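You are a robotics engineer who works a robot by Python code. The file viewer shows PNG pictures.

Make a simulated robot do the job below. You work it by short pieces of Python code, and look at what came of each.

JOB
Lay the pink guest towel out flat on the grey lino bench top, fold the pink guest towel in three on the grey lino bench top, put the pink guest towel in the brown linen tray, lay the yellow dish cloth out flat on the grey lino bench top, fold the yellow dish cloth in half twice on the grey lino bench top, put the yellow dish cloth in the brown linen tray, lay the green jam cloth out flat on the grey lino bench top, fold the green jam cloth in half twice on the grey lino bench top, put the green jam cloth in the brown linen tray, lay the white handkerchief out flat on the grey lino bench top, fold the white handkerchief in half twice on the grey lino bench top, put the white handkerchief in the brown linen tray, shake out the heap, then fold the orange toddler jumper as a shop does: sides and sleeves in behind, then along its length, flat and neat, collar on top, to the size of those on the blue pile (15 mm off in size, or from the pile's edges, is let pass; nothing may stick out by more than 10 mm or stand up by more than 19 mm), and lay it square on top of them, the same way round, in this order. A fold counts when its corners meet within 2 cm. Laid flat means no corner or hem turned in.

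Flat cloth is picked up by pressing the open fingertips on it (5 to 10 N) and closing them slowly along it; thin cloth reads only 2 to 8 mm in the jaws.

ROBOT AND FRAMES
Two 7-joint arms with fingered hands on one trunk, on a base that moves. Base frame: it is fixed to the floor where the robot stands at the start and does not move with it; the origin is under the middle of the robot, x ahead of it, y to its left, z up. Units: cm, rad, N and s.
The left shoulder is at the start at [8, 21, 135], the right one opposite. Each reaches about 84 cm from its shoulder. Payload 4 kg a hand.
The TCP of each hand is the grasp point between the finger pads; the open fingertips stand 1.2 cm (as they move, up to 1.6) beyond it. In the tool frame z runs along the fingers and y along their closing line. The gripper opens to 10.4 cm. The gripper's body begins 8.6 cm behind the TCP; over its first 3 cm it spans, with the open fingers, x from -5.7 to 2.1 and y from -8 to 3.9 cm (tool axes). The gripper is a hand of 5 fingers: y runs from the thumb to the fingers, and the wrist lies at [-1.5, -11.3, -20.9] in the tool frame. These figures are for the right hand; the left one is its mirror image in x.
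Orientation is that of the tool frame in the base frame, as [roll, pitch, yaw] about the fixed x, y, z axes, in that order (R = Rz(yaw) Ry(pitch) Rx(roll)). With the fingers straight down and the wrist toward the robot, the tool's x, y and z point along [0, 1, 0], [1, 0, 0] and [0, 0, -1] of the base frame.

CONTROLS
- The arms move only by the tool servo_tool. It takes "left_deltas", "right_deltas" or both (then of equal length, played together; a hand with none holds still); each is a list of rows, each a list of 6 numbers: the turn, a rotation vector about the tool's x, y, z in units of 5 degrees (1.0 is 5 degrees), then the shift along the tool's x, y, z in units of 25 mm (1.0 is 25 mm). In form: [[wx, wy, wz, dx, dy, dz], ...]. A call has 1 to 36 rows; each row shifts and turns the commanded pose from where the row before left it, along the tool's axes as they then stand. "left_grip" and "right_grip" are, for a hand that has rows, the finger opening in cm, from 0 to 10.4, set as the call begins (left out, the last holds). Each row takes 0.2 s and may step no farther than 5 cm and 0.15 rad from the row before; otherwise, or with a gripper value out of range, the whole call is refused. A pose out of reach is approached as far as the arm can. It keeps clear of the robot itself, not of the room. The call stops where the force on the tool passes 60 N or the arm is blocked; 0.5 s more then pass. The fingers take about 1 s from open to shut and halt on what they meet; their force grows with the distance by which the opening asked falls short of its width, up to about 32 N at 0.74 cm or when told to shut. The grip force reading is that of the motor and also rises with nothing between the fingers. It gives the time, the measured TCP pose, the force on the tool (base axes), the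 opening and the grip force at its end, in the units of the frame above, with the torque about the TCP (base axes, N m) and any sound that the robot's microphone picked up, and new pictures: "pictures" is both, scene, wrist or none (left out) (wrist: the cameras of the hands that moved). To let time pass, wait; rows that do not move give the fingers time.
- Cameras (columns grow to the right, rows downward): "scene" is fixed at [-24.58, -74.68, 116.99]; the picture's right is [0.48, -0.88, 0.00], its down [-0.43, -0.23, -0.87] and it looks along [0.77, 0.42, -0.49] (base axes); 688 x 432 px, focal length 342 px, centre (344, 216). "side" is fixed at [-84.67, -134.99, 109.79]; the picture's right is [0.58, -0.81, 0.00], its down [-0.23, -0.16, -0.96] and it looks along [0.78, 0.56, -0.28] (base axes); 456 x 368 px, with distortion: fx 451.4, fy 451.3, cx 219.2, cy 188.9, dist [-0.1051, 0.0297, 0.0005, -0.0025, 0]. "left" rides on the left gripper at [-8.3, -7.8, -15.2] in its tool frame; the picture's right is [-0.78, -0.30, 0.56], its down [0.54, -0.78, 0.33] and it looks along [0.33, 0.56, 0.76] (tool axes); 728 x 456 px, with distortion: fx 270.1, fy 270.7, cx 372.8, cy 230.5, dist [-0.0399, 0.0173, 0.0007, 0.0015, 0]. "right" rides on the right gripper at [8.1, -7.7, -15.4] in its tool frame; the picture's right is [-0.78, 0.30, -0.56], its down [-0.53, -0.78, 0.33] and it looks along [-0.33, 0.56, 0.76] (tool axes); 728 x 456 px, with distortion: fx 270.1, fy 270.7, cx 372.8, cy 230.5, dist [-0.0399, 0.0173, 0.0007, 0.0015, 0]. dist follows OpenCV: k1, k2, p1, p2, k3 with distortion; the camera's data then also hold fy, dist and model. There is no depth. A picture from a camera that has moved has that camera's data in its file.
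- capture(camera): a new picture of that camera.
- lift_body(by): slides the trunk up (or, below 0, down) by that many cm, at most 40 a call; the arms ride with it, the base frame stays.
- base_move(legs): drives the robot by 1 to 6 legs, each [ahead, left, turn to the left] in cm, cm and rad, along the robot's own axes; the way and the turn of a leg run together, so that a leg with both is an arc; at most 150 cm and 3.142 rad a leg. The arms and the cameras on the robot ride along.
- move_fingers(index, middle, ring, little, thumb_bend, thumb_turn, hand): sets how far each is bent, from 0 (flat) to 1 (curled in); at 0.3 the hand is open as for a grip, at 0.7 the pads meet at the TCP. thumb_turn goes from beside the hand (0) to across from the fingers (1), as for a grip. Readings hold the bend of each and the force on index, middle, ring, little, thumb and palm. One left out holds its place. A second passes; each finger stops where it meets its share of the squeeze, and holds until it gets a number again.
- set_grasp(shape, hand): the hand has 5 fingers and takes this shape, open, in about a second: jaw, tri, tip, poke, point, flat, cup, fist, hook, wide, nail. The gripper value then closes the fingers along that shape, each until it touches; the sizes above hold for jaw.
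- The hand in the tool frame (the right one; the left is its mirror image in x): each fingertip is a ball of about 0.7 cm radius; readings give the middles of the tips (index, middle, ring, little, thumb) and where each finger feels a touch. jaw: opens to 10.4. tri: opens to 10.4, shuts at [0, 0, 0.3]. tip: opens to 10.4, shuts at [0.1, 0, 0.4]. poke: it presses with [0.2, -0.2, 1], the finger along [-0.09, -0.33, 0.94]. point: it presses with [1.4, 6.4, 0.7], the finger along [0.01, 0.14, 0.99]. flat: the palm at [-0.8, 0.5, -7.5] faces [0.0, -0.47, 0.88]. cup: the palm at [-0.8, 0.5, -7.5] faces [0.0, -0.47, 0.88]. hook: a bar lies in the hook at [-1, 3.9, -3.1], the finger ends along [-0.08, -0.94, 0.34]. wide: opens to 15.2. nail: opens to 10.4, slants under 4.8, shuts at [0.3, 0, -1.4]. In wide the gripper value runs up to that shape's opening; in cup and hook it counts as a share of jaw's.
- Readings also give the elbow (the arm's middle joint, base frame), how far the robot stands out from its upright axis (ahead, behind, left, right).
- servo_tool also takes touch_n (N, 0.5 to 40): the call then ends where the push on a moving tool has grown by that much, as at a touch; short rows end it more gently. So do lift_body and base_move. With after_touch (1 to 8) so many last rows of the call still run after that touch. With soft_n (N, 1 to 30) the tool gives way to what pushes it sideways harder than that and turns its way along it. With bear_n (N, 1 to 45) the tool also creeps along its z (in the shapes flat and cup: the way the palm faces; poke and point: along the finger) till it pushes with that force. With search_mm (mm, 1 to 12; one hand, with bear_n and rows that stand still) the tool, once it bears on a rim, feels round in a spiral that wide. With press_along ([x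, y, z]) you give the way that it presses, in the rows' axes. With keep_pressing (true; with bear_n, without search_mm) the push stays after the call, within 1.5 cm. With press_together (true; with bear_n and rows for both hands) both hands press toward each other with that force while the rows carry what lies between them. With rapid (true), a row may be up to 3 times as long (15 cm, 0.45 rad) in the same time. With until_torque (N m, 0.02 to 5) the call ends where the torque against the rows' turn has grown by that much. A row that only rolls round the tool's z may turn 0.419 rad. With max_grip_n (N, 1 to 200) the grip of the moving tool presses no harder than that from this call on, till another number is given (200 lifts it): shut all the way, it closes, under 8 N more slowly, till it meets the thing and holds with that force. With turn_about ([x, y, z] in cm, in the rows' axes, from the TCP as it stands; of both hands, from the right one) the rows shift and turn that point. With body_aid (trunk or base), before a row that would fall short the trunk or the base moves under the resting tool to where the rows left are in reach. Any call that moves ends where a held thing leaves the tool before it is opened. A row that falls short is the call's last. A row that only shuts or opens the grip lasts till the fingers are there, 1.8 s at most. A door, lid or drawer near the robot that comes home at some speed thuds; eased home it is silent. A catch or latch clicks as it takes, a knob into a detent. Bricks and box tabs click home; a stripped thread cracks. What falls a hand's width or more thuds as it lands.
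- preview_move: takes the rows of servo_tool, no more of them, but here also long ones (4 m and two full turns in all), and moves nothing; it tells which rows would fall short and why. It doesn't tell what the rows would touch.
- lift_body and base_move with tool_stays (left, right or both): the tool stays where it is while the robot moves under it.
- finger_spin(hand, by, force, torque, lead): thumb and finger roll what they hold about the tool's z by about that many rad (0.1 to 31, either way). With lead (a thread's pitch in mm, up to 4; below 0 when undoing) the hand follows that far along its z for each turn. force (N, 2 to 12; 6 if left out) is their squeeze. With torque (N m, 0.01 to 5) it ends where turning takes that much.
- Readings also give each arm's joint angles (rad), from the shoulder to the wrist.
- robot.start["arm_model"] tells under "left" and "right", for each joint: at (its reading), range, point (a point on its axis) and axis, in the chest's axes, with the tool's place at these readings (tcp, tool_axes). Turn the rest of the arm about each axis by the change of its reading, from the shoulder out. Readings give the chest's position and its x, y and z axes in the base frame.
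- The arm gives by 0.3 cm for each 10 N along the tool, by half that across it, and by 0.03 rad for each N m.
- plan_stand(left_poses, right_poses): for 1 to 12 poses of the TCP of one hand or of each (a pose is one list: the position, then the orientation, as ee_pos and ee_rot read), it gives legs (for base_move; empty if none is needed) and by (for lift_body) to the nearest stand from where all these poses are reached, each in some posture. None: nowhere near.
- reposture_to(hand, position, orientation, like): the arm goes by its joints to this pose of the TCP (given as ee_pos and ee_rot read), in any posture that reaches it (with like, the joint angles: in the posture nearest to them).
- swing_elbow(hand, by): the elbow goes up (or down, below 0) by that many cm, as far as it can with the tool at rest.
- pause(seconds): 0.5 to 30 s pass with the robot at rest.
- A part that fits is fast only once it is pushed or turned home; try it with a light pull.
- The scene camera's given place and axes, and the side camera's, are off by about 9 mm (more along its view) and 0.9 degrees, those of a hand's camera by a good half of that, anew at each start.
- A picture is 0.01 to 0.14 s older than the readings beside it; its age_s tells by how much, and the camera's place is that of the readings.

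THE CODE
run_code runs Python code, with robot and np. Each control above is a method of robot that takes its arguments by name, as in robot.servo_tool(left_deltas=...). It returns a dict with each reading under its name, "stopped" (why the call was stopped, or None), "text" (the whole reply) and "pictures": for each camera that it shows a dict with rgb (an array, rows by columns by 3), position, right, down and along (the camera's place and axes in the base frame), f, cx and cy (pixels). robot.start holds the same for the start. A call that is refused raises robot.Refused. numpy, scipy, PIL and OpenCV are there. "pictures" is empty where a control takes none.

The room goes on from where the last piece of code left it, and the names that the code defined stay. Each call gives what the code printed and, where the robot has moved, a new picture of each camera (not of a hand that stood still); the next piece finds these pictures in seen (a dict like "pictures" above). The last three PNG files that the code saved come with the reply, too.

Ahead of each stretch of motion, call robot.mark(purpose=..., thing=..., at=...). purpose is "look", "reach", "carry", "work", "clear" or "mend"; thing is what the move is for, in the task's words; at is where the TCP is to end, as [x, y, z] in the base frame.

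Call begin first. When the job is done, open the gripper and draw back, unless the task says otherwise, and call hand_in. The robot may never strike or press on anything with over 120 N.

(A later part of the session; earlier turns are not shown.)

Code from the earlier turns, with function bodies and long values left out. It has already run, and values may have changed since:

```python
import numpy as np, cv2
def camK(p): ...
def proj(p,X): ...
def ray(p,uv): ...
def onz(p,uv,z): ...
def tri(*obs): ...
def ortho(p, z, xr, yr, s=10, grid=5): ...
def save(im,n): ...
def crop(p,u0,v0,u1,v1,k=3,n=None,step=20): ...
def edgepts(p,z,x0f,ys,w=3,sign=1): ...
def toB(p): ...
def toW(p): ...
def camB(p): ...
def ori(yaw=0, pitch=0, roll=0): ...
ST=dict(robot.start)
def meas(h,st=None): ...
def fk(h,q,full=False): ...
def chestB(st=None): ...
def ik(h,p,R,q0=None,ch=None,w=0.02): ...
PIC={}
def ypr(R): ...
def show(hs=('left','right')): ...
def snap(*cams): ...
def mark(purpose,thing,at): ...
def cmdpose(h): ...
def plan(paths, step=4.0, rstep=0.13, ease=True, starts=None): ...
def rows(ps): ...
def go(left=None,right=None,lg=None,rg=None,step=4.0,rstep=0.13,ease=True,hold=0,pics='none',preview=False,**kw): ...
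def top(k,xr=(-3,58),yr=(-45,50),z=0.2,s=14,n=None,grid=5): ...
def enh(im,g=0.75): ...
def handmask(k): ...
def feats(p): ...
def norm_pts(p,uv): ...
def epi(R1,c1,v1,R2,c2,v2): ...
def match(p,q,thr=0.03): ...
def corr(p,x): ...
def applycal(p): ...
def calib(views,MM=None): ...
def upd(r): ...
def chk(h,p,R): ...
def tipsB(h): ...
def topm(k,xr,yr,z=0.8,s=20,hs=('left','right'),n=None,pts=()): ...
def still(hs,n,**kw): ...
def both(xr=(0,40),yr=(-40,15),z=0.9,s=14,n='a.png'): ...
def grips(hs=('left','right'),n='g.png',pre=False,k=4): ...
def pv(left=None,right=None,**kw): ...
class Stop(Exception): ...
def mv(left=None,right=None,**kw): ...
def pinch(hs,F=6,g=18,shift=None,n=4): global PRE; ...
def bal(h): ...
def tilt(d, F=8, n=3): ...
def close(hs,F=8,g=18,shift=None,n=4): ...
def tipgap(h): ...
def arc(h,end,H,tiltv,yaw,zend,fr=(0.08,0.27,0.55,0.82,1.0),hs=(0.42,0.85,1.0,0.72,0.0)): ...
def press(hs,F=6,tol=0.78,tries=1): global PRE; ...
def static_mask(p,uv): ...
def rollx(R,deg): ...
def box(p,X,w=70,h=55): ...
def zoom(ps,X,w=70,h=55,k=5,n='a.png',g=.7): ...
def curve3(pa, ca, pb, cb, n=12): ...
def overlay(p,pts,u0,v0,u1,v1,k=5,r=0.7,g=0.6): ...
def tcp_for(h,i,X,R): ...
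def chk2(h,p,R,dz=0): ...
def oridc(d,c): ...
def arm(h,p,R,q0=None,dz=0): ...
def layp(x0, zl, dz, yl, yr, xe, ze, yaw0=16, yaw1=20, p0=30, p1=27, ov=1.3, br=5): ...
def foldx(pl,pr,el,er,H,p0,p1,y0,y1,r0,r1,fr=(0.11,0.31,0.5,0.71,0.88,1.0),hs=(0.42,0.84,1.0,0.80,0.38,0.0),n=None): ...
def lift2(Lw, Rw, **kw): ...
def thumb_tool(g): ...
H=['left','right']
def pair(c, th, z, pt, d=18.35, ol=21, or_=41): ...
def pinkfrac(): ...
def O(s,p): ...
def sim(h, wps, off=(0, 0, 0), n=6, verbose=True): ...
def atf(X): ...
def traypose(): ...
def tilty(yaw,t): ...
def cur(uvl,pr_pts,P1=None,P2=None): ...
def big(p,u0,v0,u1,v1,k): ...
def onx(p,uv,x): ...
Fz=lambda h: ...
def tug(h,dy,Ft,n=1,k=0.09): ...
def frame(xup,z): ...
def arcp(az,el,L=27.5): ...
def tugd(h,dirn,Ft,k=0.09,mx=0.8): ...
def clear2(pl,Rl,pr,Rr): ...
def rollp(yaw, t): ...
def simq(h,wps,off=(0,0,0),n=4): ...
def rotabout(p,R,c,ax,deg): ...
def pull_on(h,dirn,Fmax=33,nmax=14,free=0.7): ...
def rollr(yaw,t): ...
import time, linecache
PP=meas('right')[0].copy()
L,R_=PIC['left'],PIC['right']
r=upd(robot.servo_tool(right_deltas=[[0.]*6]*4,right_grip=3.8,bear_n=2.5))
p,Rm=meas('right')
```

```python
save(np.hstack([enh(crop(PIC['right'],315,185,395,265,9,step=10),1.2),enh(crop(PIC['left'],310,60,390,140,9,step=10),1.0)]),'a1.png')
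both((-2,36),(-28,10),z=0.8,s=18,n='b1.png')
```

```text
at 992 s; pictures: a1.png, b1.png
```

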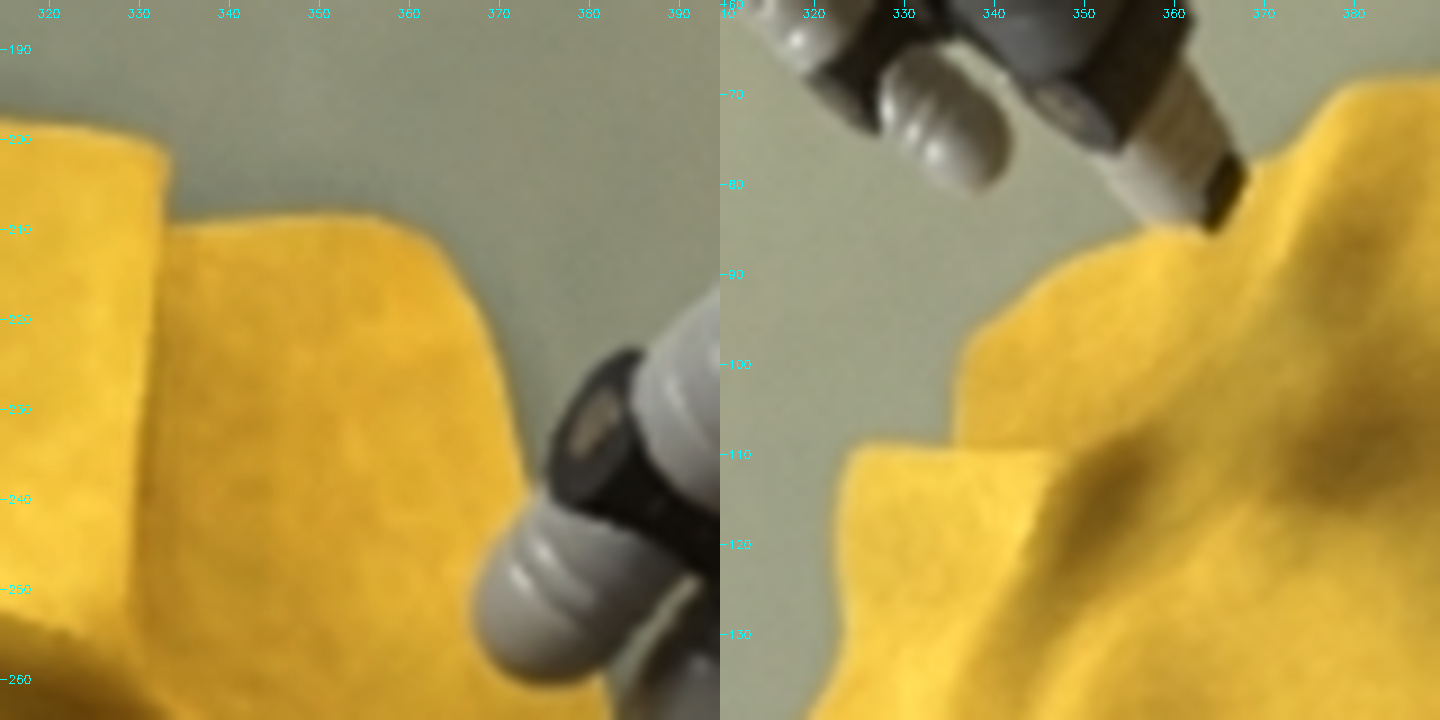

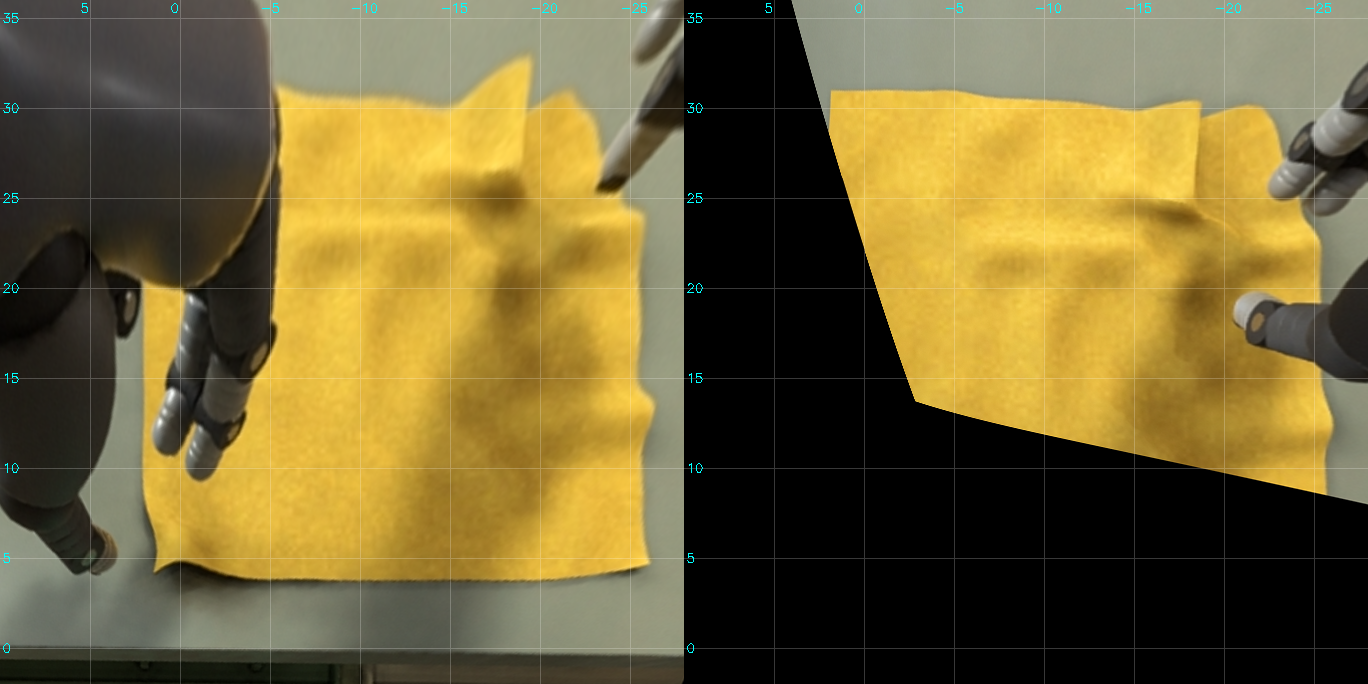

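```python
Rd=ori(-32,-9)
def tcp_f(h,X,R):
    t=np.array(ST[h+'_fingertips']); return np.array(X,float)-R@t[:2].mean(0)
a=tcp_f('right',[26.6,-21.0,2.1],Rd)
mv(right=[(a+[0,0,1.5],Rd),(a,Rd)],step=2)
still(['right'],3,bear_n=3)
p,Rm=cmdpose('right'); p=meas('right')[0]
d=Rm.T@np.array([1.0,-2.8,0])/2.5/5
upd(robot.servo_tool(right_deltas=[[0,0,0,*map(float,d)]]*5+[[0.]*6],bear_n=3,press_along=[float(v) for v in Rm.T@[0,0,-1]])); show(['right'])
p=meas('right')[0]
mv(right=[(p+[0,0,1.2],Rd),(p+[-0.3,0.3,3.0],ori(-42,0))],rg=3.0,step=2)
snap('scene','left','right')
save(np.hstack([top('right',(15,36),(-30,-9),z=0.8,s=32,grid=1),enh(crop(PIC['right'],310,190,422,302,6,step=10),1.0)]),'a1.png')
```

```text
right p [ 25.42 -22.41   2.81] ypr [-31.9  -9.    0. ] F [-0.8  1.2  5.2] gap 3.74 gf 0.0 ff [0.0, 0.0, 0.0, 0.0, 0.1, 0.1] elb [-12. -24.  19.]
at 997 s; pictures: scene, right, side, a1.png
```

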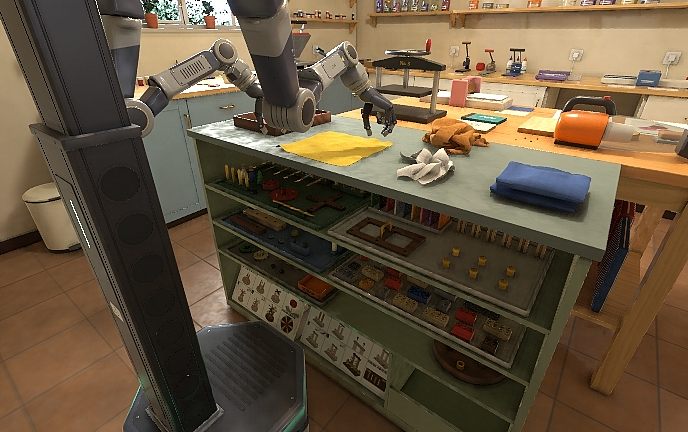

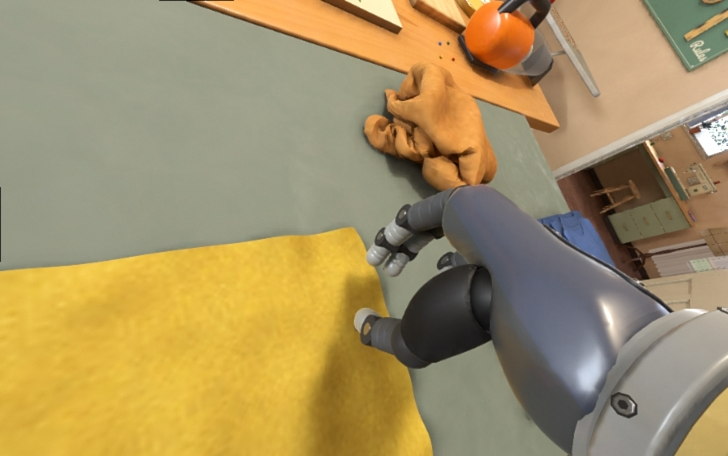

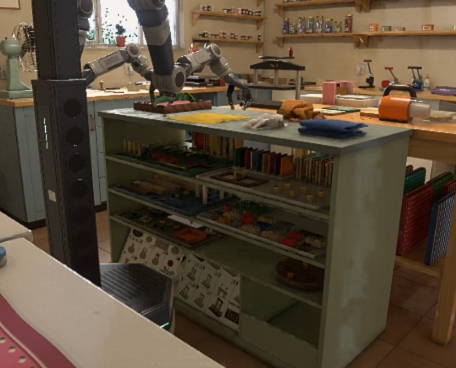

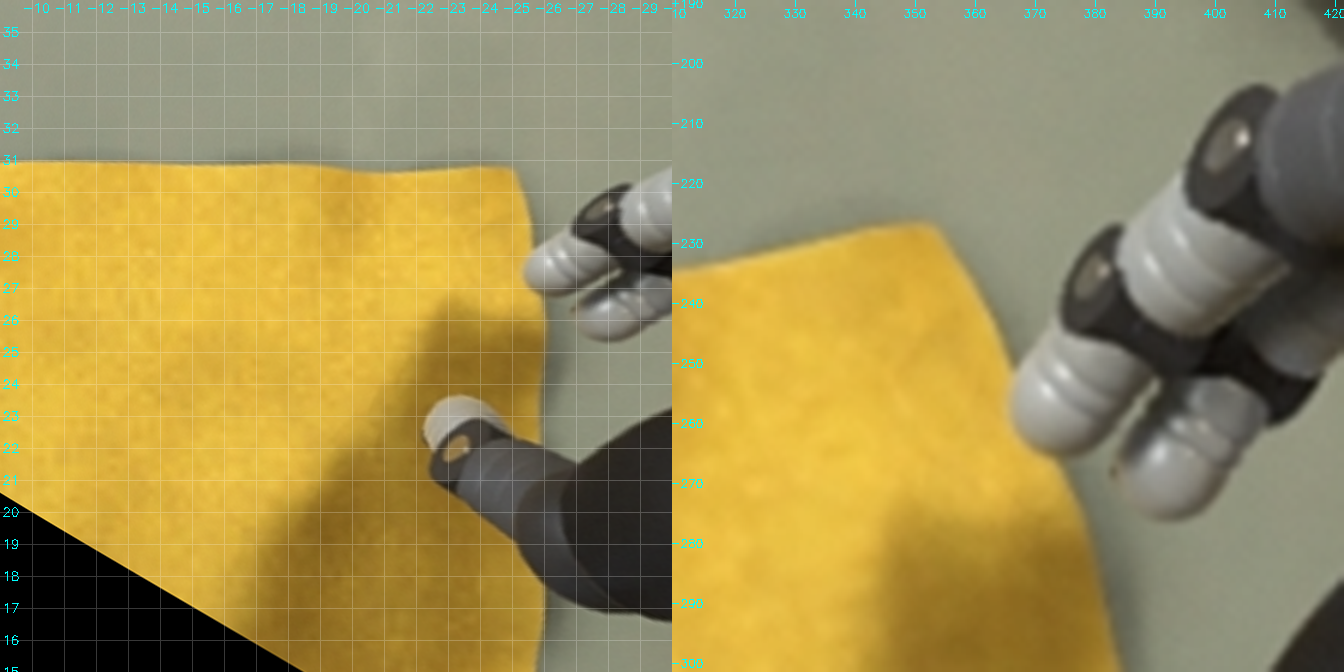

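```python
mark('reach','yellow dish cloth',[6.6,-23.4,2.3])
mv(right=[([16,-23,7.5],ori(0,0)),([6.3,-23.6,6.0],ori(45,0))],left=[([5.2,0.9,6.8],ori(-42,1)),([6.2,-0.6,6.0],ori(-45,0))],lg=3.5,rg=3.5)
upd(robot.pause(seconds=1.0))
snap('scene','left','right'); both((-2,36),(-30,8),z=0.8,s=18,n='b1.png')
save(np.hstack([enh(crop(PIC['left'],340,230,460,350,6,step=10),1.0),enh(crop(PIC['right'],200,20,320,140,6,step=10),1.0)]),'a1.png')
```

```text
at 1001 s; pictures: scene, right, left, side, b1.png, a1.png
```

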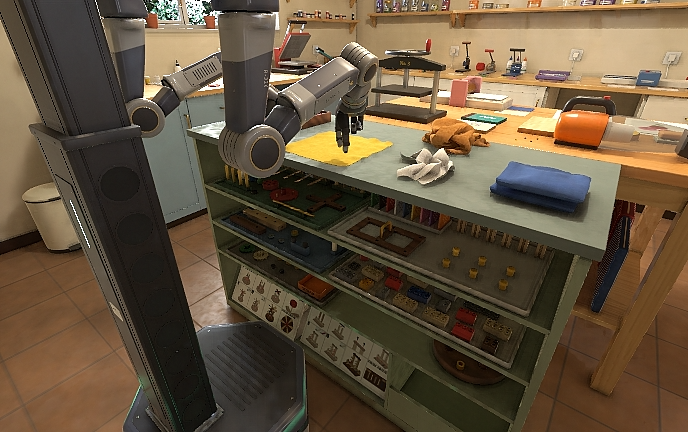

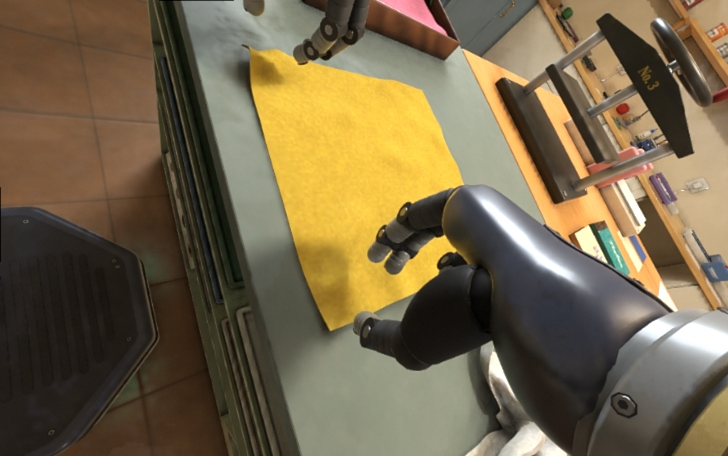

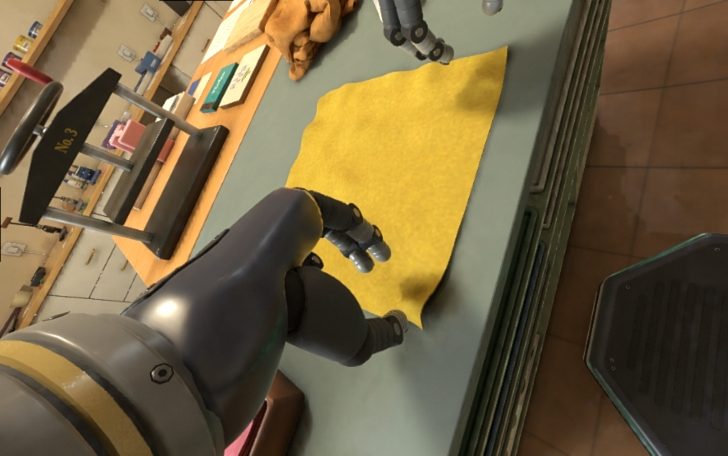

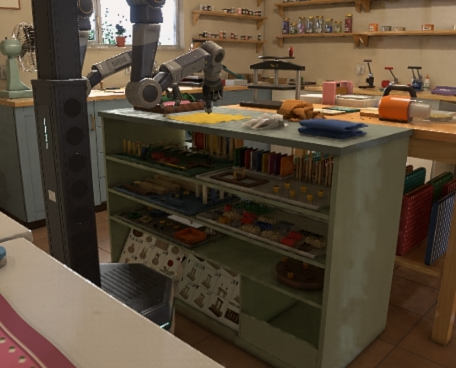

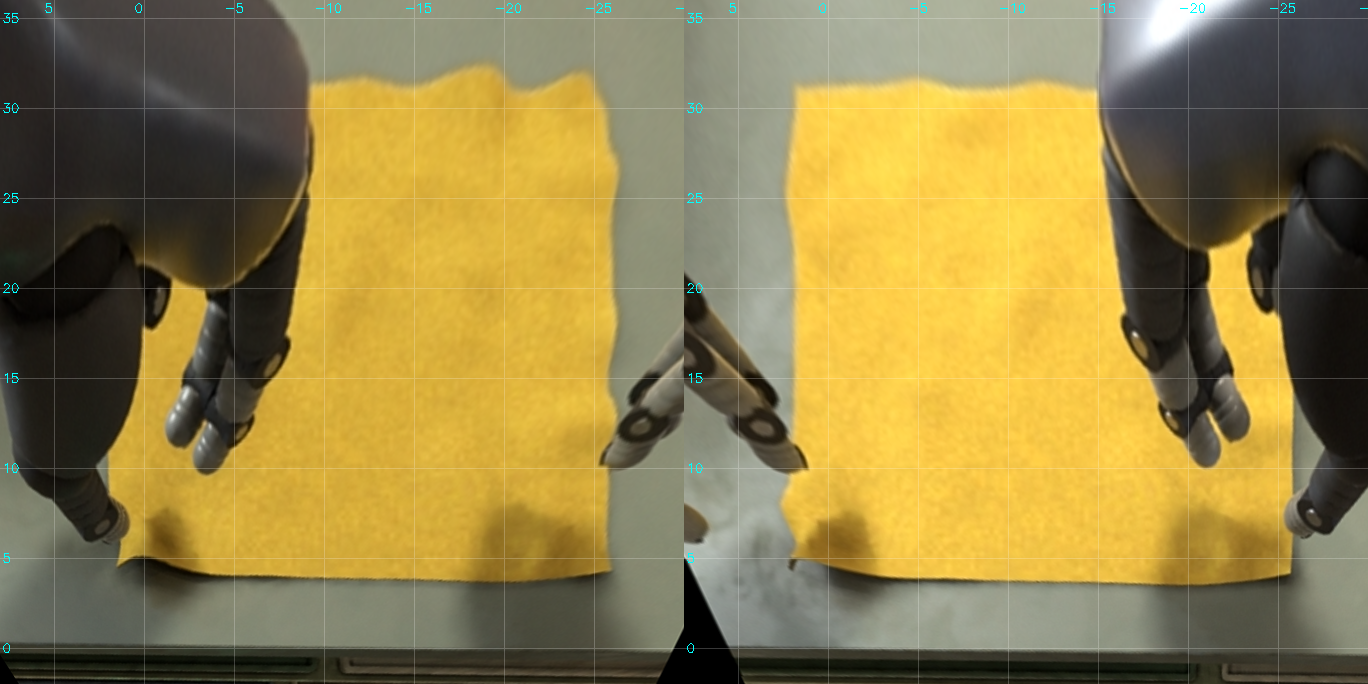

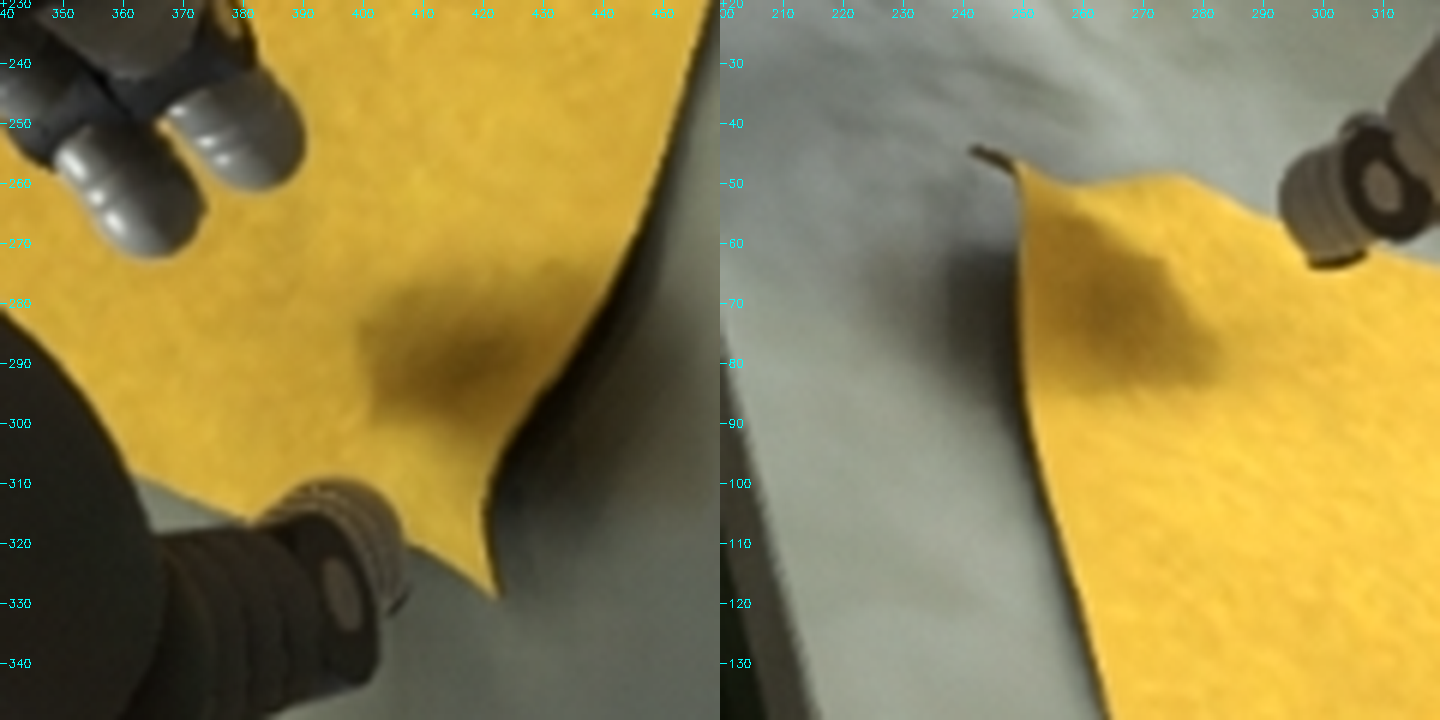

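```python
L,R_=PIC['left'],PIC['right']
print(tri((L,(422.3,329)),(R_,(241,44.5))),tri((L,(507.5,45)),(R_,(329,331))))
print(onz(R_,(422,89),0.8),onz(L,(319,99),0.9),onz(L,(319,99),1.4))
save(np.hstack([enh(crop(PIC['left'],290,60,370,140,8,step=10),1.0),enh(crop(PIC['scene'],360,120,400,160,16,step=10),1.0)]),'a1.png')
```

```text
(array([4.1997925 , 1.44968082, 1.34540886]), [0.11, 0.11]) (array([  4.10660065, -25.64891176,   1.01710479]), [0.09, 0.09])
[31.2961937   1.90683791  0.8       ] [ 31.58100666 -24.37701215   0.9       ] [ 30.72025039 -23.8251254    1.4       ]
at 1001 s; pictures: a1.png
```

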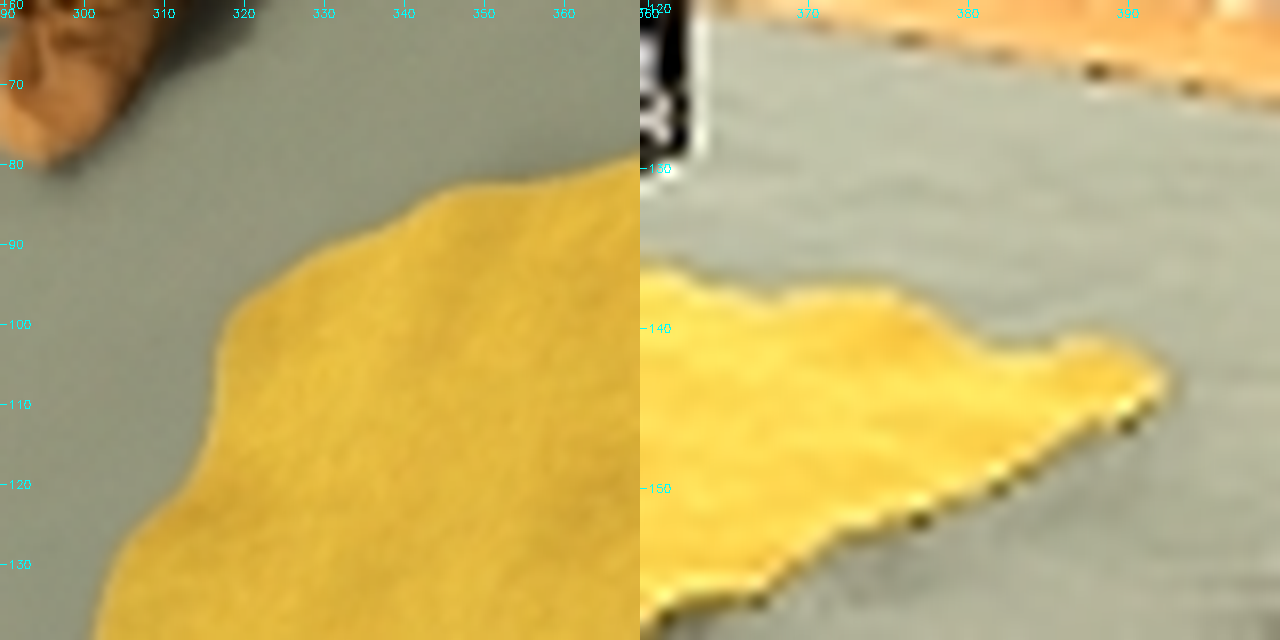

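```python
cl=np.array([3.9,1.75]); cr=np.array([3.9,-25.8]); dl=np.array([1,-1])/2**.5; dr=np.array([1,1])/2**.5
Pl=np.r_[cl+dl*3.6,2.5]; Pr=np.r_[cr+dr*3.6,2.5]
W=foldx(Pl+[1.7,-1.7,0],Pr+[1.7,1.7,0],[25.5,-2.4,3.9],[25.4,-21.4,3.9],5.5,0,-12,45,-10,0,20)
for h in H: print(h,simq(h,[((Pl if h=='left' else Pr),ori(-45 if h=='left' else 45,0))]+W[h]))
print([round(clear2(*a,*b)[0],1) for a,b in zip(W['left'],W['right'])])
mv(left=[(Pl,ori(-45,0))],right=[(Pr,ori(45,0))],step=2)
press(H,6)
save(enh(np.hstack([crop(PIC['left'],330,220,470,360,5),crop(PIC['right'],280,220,420,360,5)]),0.8),'a1.png')
```

```text
left (0.0, np.float64(0.58), array([-11.,  13.,  18.]), array([-0.04,  0.57, -0.24,  1.17,  0.2 , -1.19,  0.58]))
right (0.0, np.float64(0.48), array([-12., -26.,  18.]), array([-0.2 ,  0.55,  0.29,  1.21,  0.09, -1.26,  0.22]))
[np.float64(10.3), np.float64(8.2), np.float64(7.7), np.float64(7.9), np.float64(6.5), np.float64(6.5)]
bal {'left': (6.3, -0.03, 0.42), 'right': (7.6, -0.81, 0.17)}
left pressed [ 6.49 -0.74  2.35] [-45.0, 0.2, 0.1]
right pressed [  6.37 -23.35   2.36] [45.0, 0.0, 0.1]
at 1004 s; pictures: scene, right, left, side, a1.png
```

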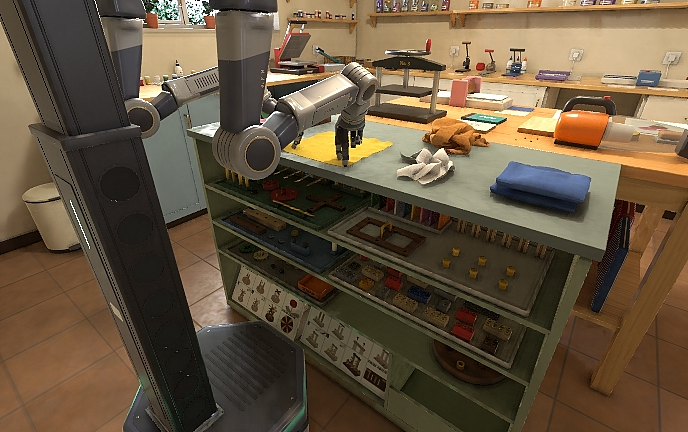

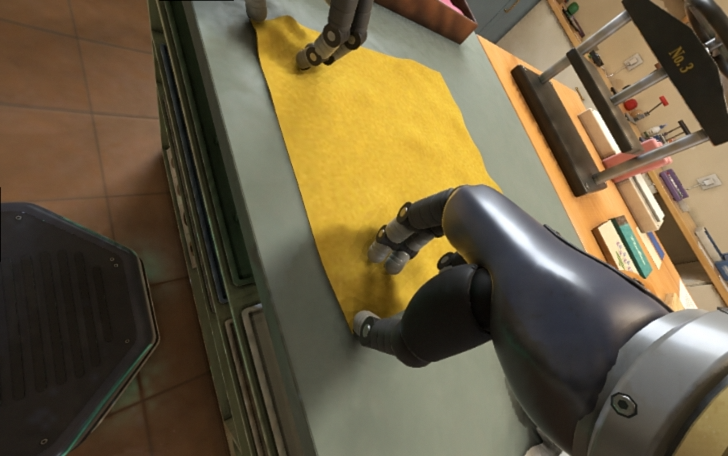

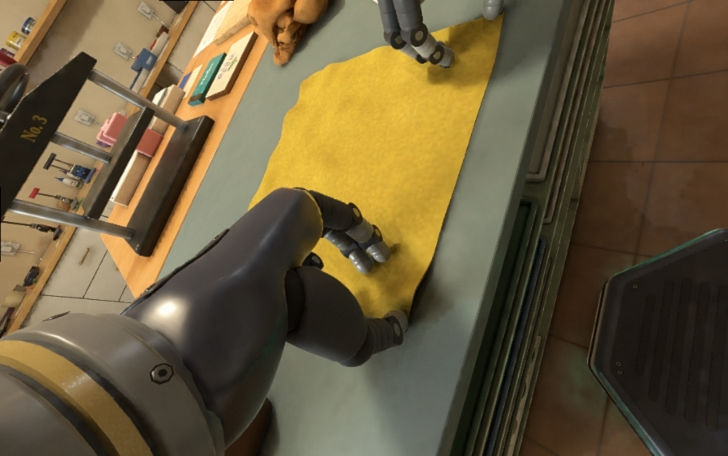

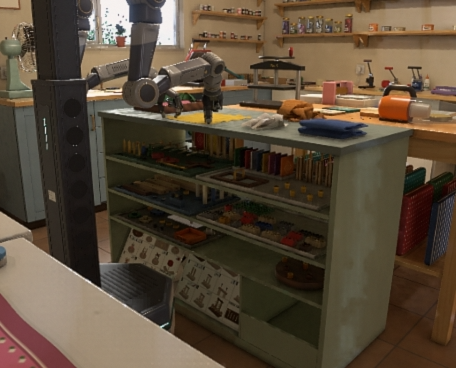

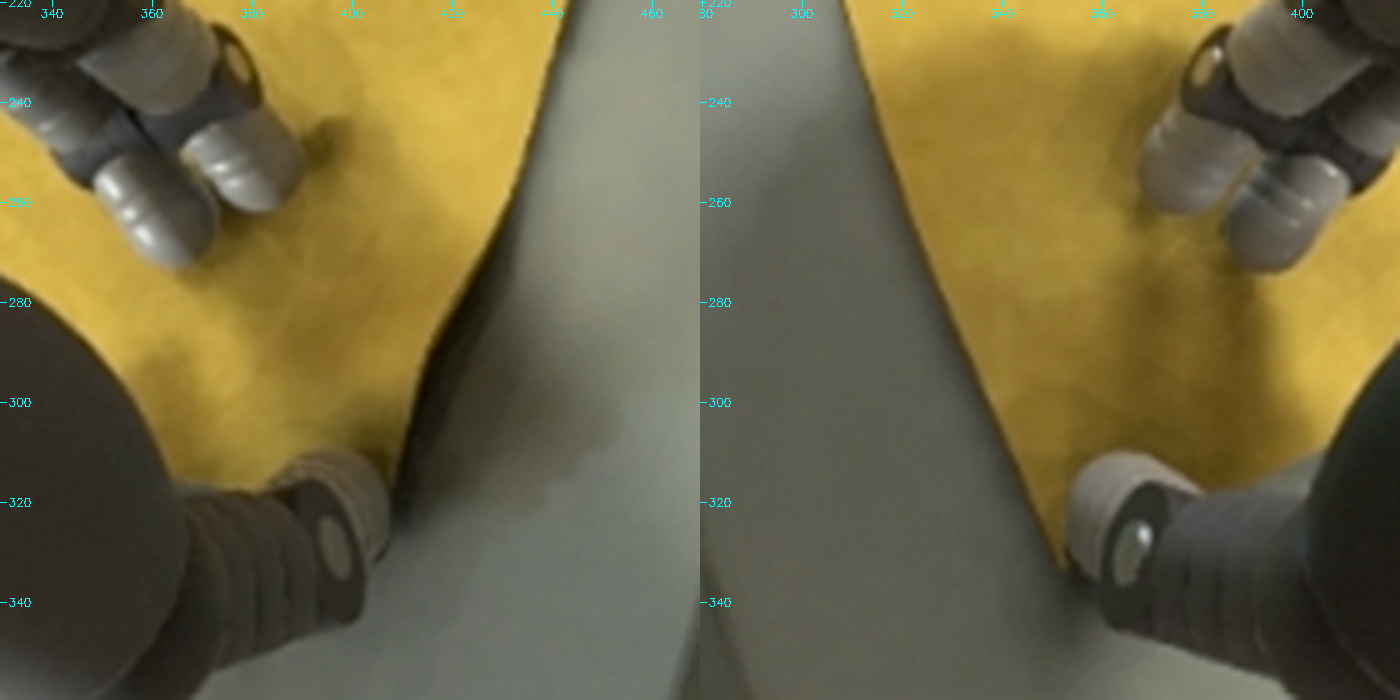

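```python
mark('work','yellow dish cloth',[26.7,-2.4,3.7])
close(H,7,10,shift={'left':(1.3,-1.3),'right':(1.3,1.3)})
pl=meas('left')[0]; pr=meas('right')[0]
W=foldx(pl,pr,[25.3,-2.3,3.9],[25.2,-21.6,3.9],5.5,0,-12,45,-10,0,20)
mv(left=W['left'][:1],right=W['right'][:1],step=2,hold=1)
print(tipgap('left'),tipgap('right')); grips(k=4); snap('scene')
```

```text
left mid ([2.36, 2.05], (10.0, -1.46, -0.28)) dt 1.3 now [ 7.8  -1.99  2.23] tipgap [1.28, 1.35] gap 0.01 F [-0.1, -0.3, 8.8]
right mid ([2.34, 2.11], (4.9, -1.55, 0.32)) dt 1.3 now [  7.61 -22.     2.06] tipgap [0.61, 0.51] gap 0.0 F [-0.4, 0.1, 2.8]
[1.13, 1.2] [0.49, 0.68]
at 1008 s; pictures: scene, right, left, side, g.png
```

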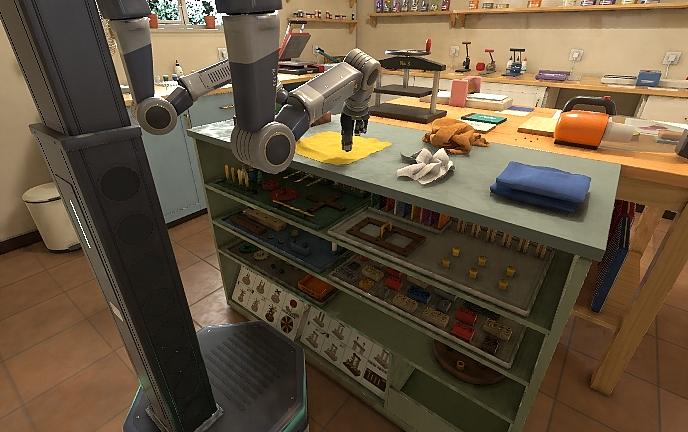

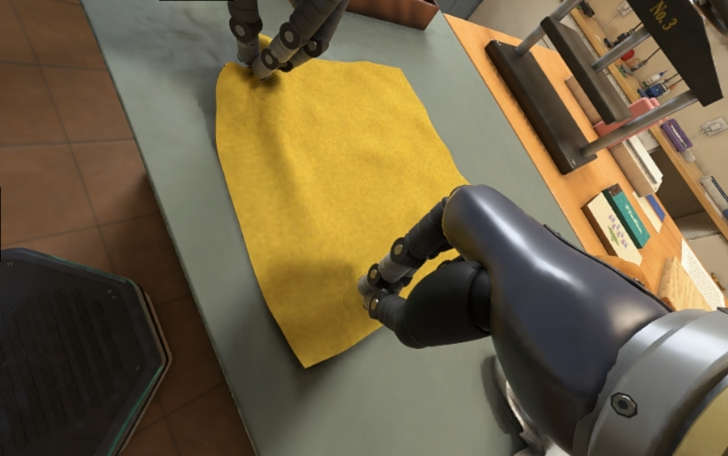

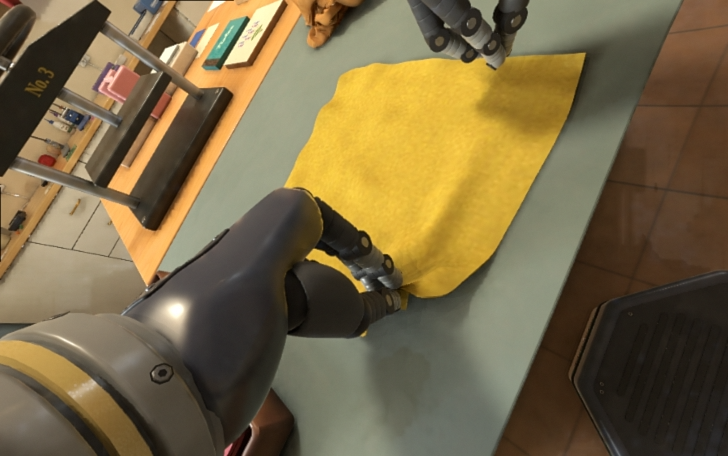

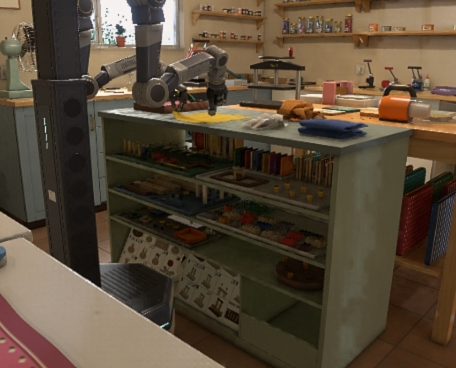

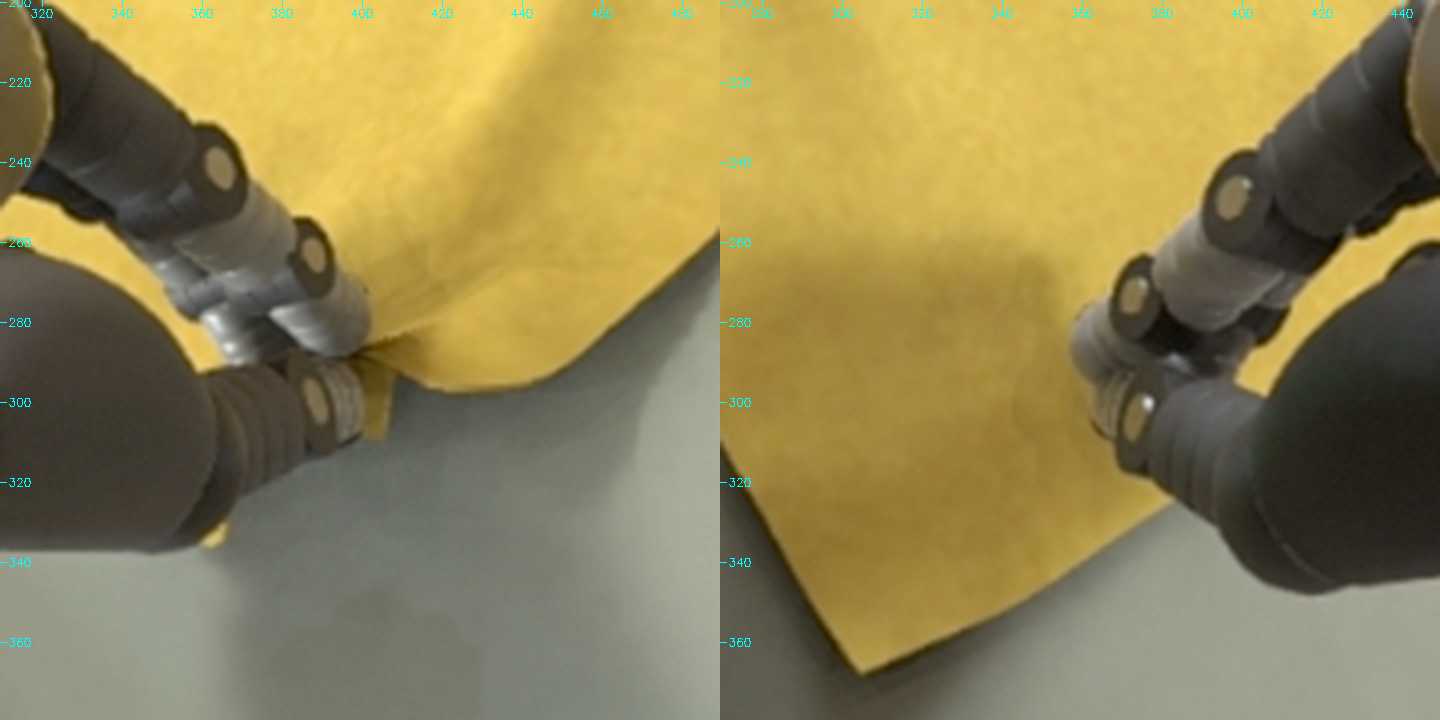

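```python
print(tri((PIC['left'],(585,53)),(PIC['right'],(305,368))))
cr=tri((PIC['left'],(585,53)),(PIC['right'],(305,368)))[0][:2]
Pr=np.r_[cr+dr*4.6,2.45]
mark('mend','yellow dish cloth',Pr)
lift2(None,[(Pr+[0.5,0.2,1.8],ori(43,-1)),(Pr,ori(45,-1))],rg=4.0,step=1.2)
press(['right'],7); close(['right'],9,10,shift=(0.7,0.7))
grips(['right'],pre=True)
```

```text
(array([  3.86905844, -24.59845889,   0.85821453]), [0.0, 0.0])
bal {'right': (7.1, 1.04, 0.44)}
bal {'right': (8.4, -0.46, 0.24)}
right pressed [  7.17 -21.29   2.22] [44.7, 0.0, -0.2]
right mid ([2.44, 2.47], (7.0, 0.5, 0.96)) dt 1.3 now [  7.78 -20.74   2.09] tipgap [0.51, 0.46] gap 0.0 F [-0.6, -1.1, 5.7]
at 1014 s; pictures: scene, right, side, g.png
```

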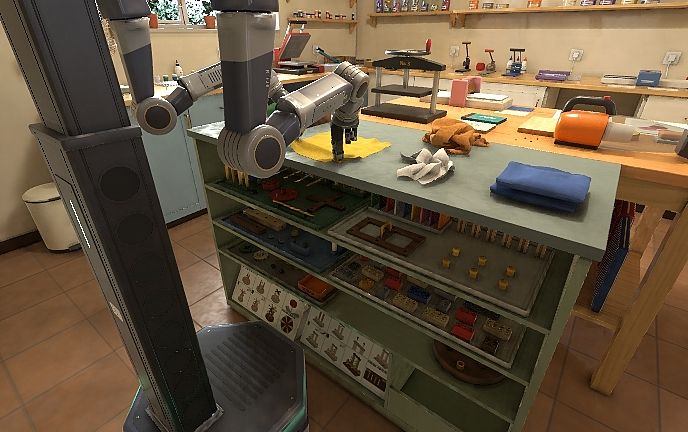

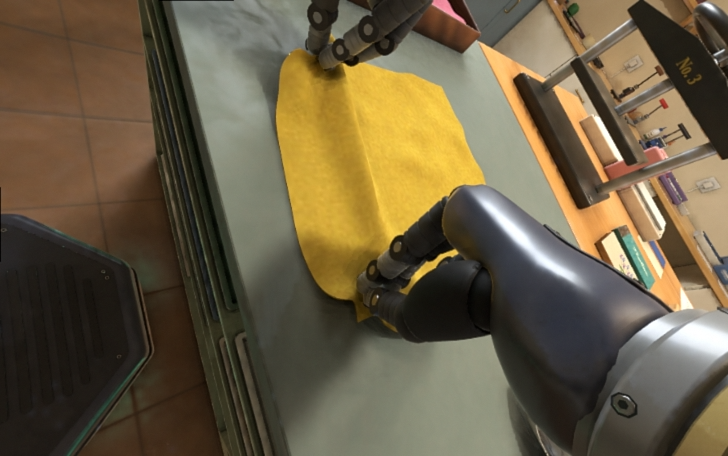

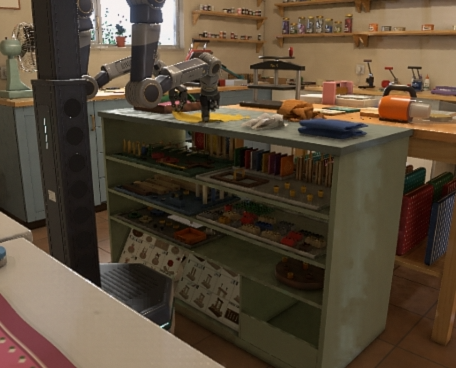

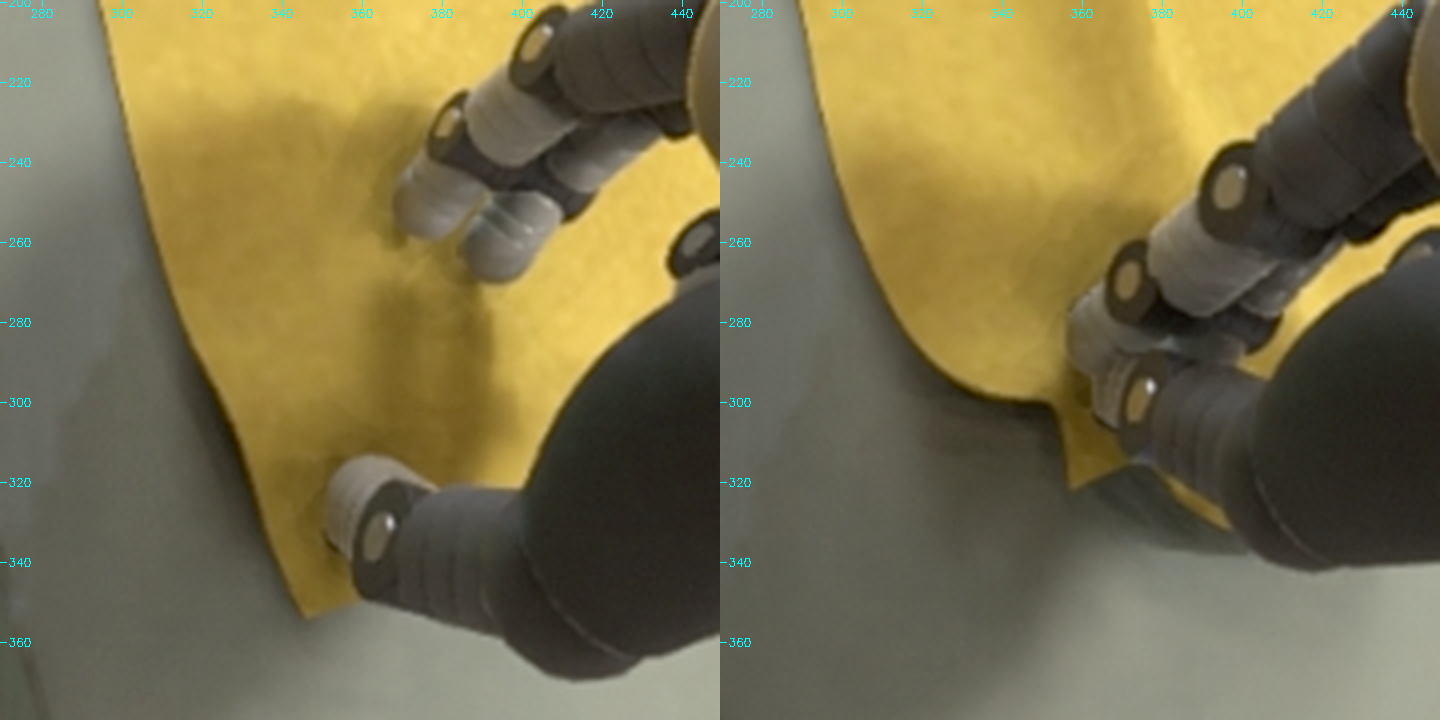

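```python
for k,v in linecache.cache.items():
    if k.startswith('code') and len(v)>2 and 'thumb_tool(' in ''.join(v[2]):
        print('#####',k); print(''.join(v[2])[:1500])
show(); print(tipgap('left')); snap('left','right'); both((-2,36),(-30,8),z=0.8,s=18,n='b1.png')
```

```text
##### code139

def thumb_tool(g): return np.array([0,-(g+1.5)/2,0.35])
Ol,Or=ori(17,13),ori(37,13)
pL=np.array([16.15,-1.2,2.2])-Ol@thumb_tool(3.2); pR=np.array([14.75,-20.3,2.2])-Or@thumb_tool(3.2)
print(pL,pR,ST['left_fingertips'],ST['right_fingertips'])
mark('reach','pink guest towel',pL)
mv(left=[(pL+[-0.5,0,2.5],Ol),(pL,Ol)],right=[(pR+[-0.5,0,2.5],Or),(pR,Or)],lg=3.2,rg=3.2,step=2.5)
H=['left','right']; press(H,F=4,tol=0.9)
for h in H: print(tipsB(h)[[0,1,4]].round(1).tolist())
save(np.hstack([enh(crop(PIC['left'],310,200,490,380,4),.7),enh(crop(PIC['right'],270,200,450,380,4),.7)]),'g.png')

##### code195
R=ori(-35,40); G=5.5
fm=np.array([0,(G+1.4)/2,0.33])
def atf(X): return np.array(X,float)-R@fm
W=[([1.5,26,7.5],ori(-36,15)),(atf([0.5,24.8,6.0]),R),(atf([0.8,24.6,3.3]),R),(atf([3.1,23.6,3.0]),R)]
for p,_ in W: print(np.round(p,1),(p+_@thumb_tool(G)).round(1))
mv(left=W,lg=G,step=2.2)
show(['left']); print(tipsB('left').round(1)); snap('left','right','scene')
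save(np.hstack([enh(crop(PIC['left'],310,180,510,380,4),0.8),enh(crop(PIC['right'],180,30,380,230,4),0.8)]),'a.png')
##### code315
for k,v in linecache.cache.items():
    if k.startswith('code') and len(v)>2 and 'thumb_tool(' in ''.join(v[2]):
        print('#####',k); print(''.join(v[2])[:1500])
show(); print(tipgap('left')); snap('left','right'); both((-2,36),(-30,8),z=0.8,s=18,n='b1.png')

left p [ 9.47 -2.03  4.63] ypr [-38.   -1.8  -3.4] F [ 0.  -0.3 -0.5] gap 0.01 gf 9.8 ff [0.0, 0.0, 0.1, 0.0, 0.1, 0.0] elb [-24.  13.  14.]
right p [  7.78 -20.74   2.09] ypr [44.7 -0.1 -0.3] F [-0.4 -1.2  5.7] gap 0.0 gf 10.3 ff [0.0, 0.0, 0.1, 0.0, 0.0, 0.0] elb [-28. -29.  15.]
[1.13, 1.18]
at 1014 s; pictures: b1.png
```

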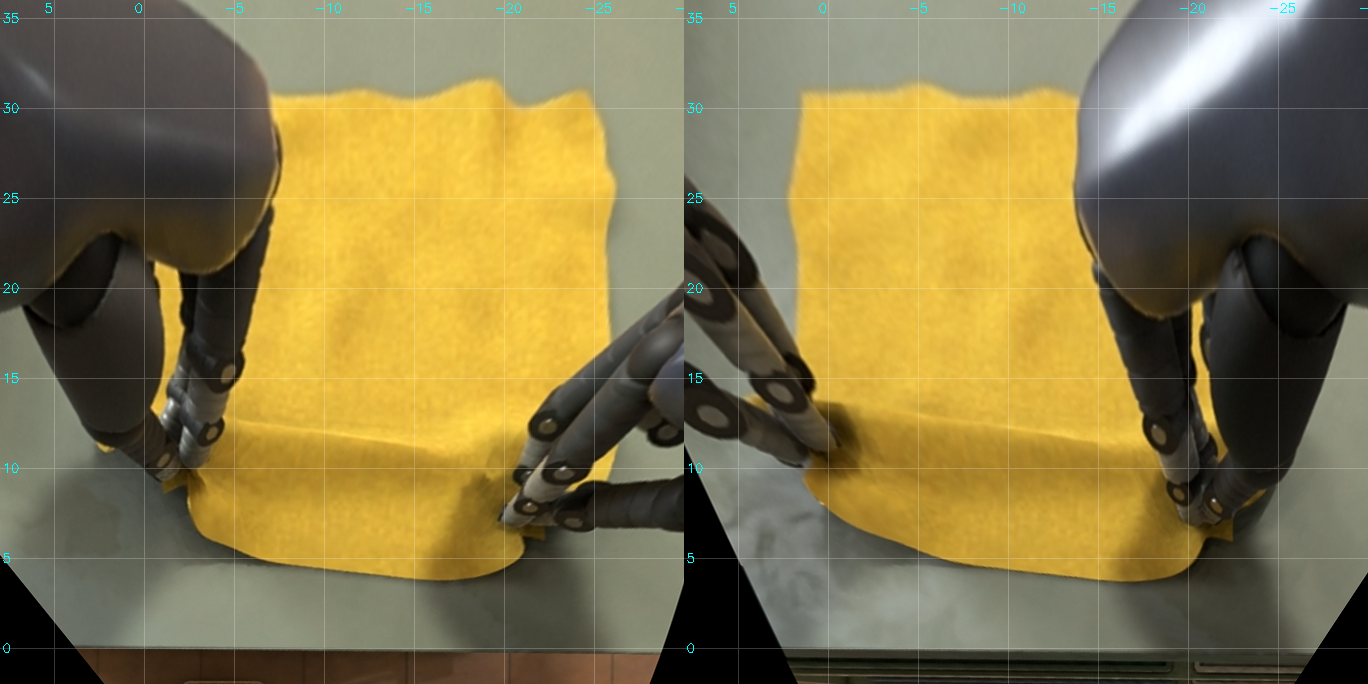

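```python
a0=enh(crop(PIC['left'],440,0,560,100,6,step=10),0.7)
pr=meas('right')[0]
lift2(None,[(pr+[0.8,-0.3,2.3],ori(40,-2,3))],step=1.5,hold=1)
snap('left','right'); print(tipgap('right'))
save(np.hstack([a0,enh(crop(PIC['left'],440,0,560,100,6,step=10),0.7)]),'a1.png'); grips(['right'])
```

```text
[0.53, 0.55]
at 1016 s; pictures: scene, right, side, a1.png, g.png
```

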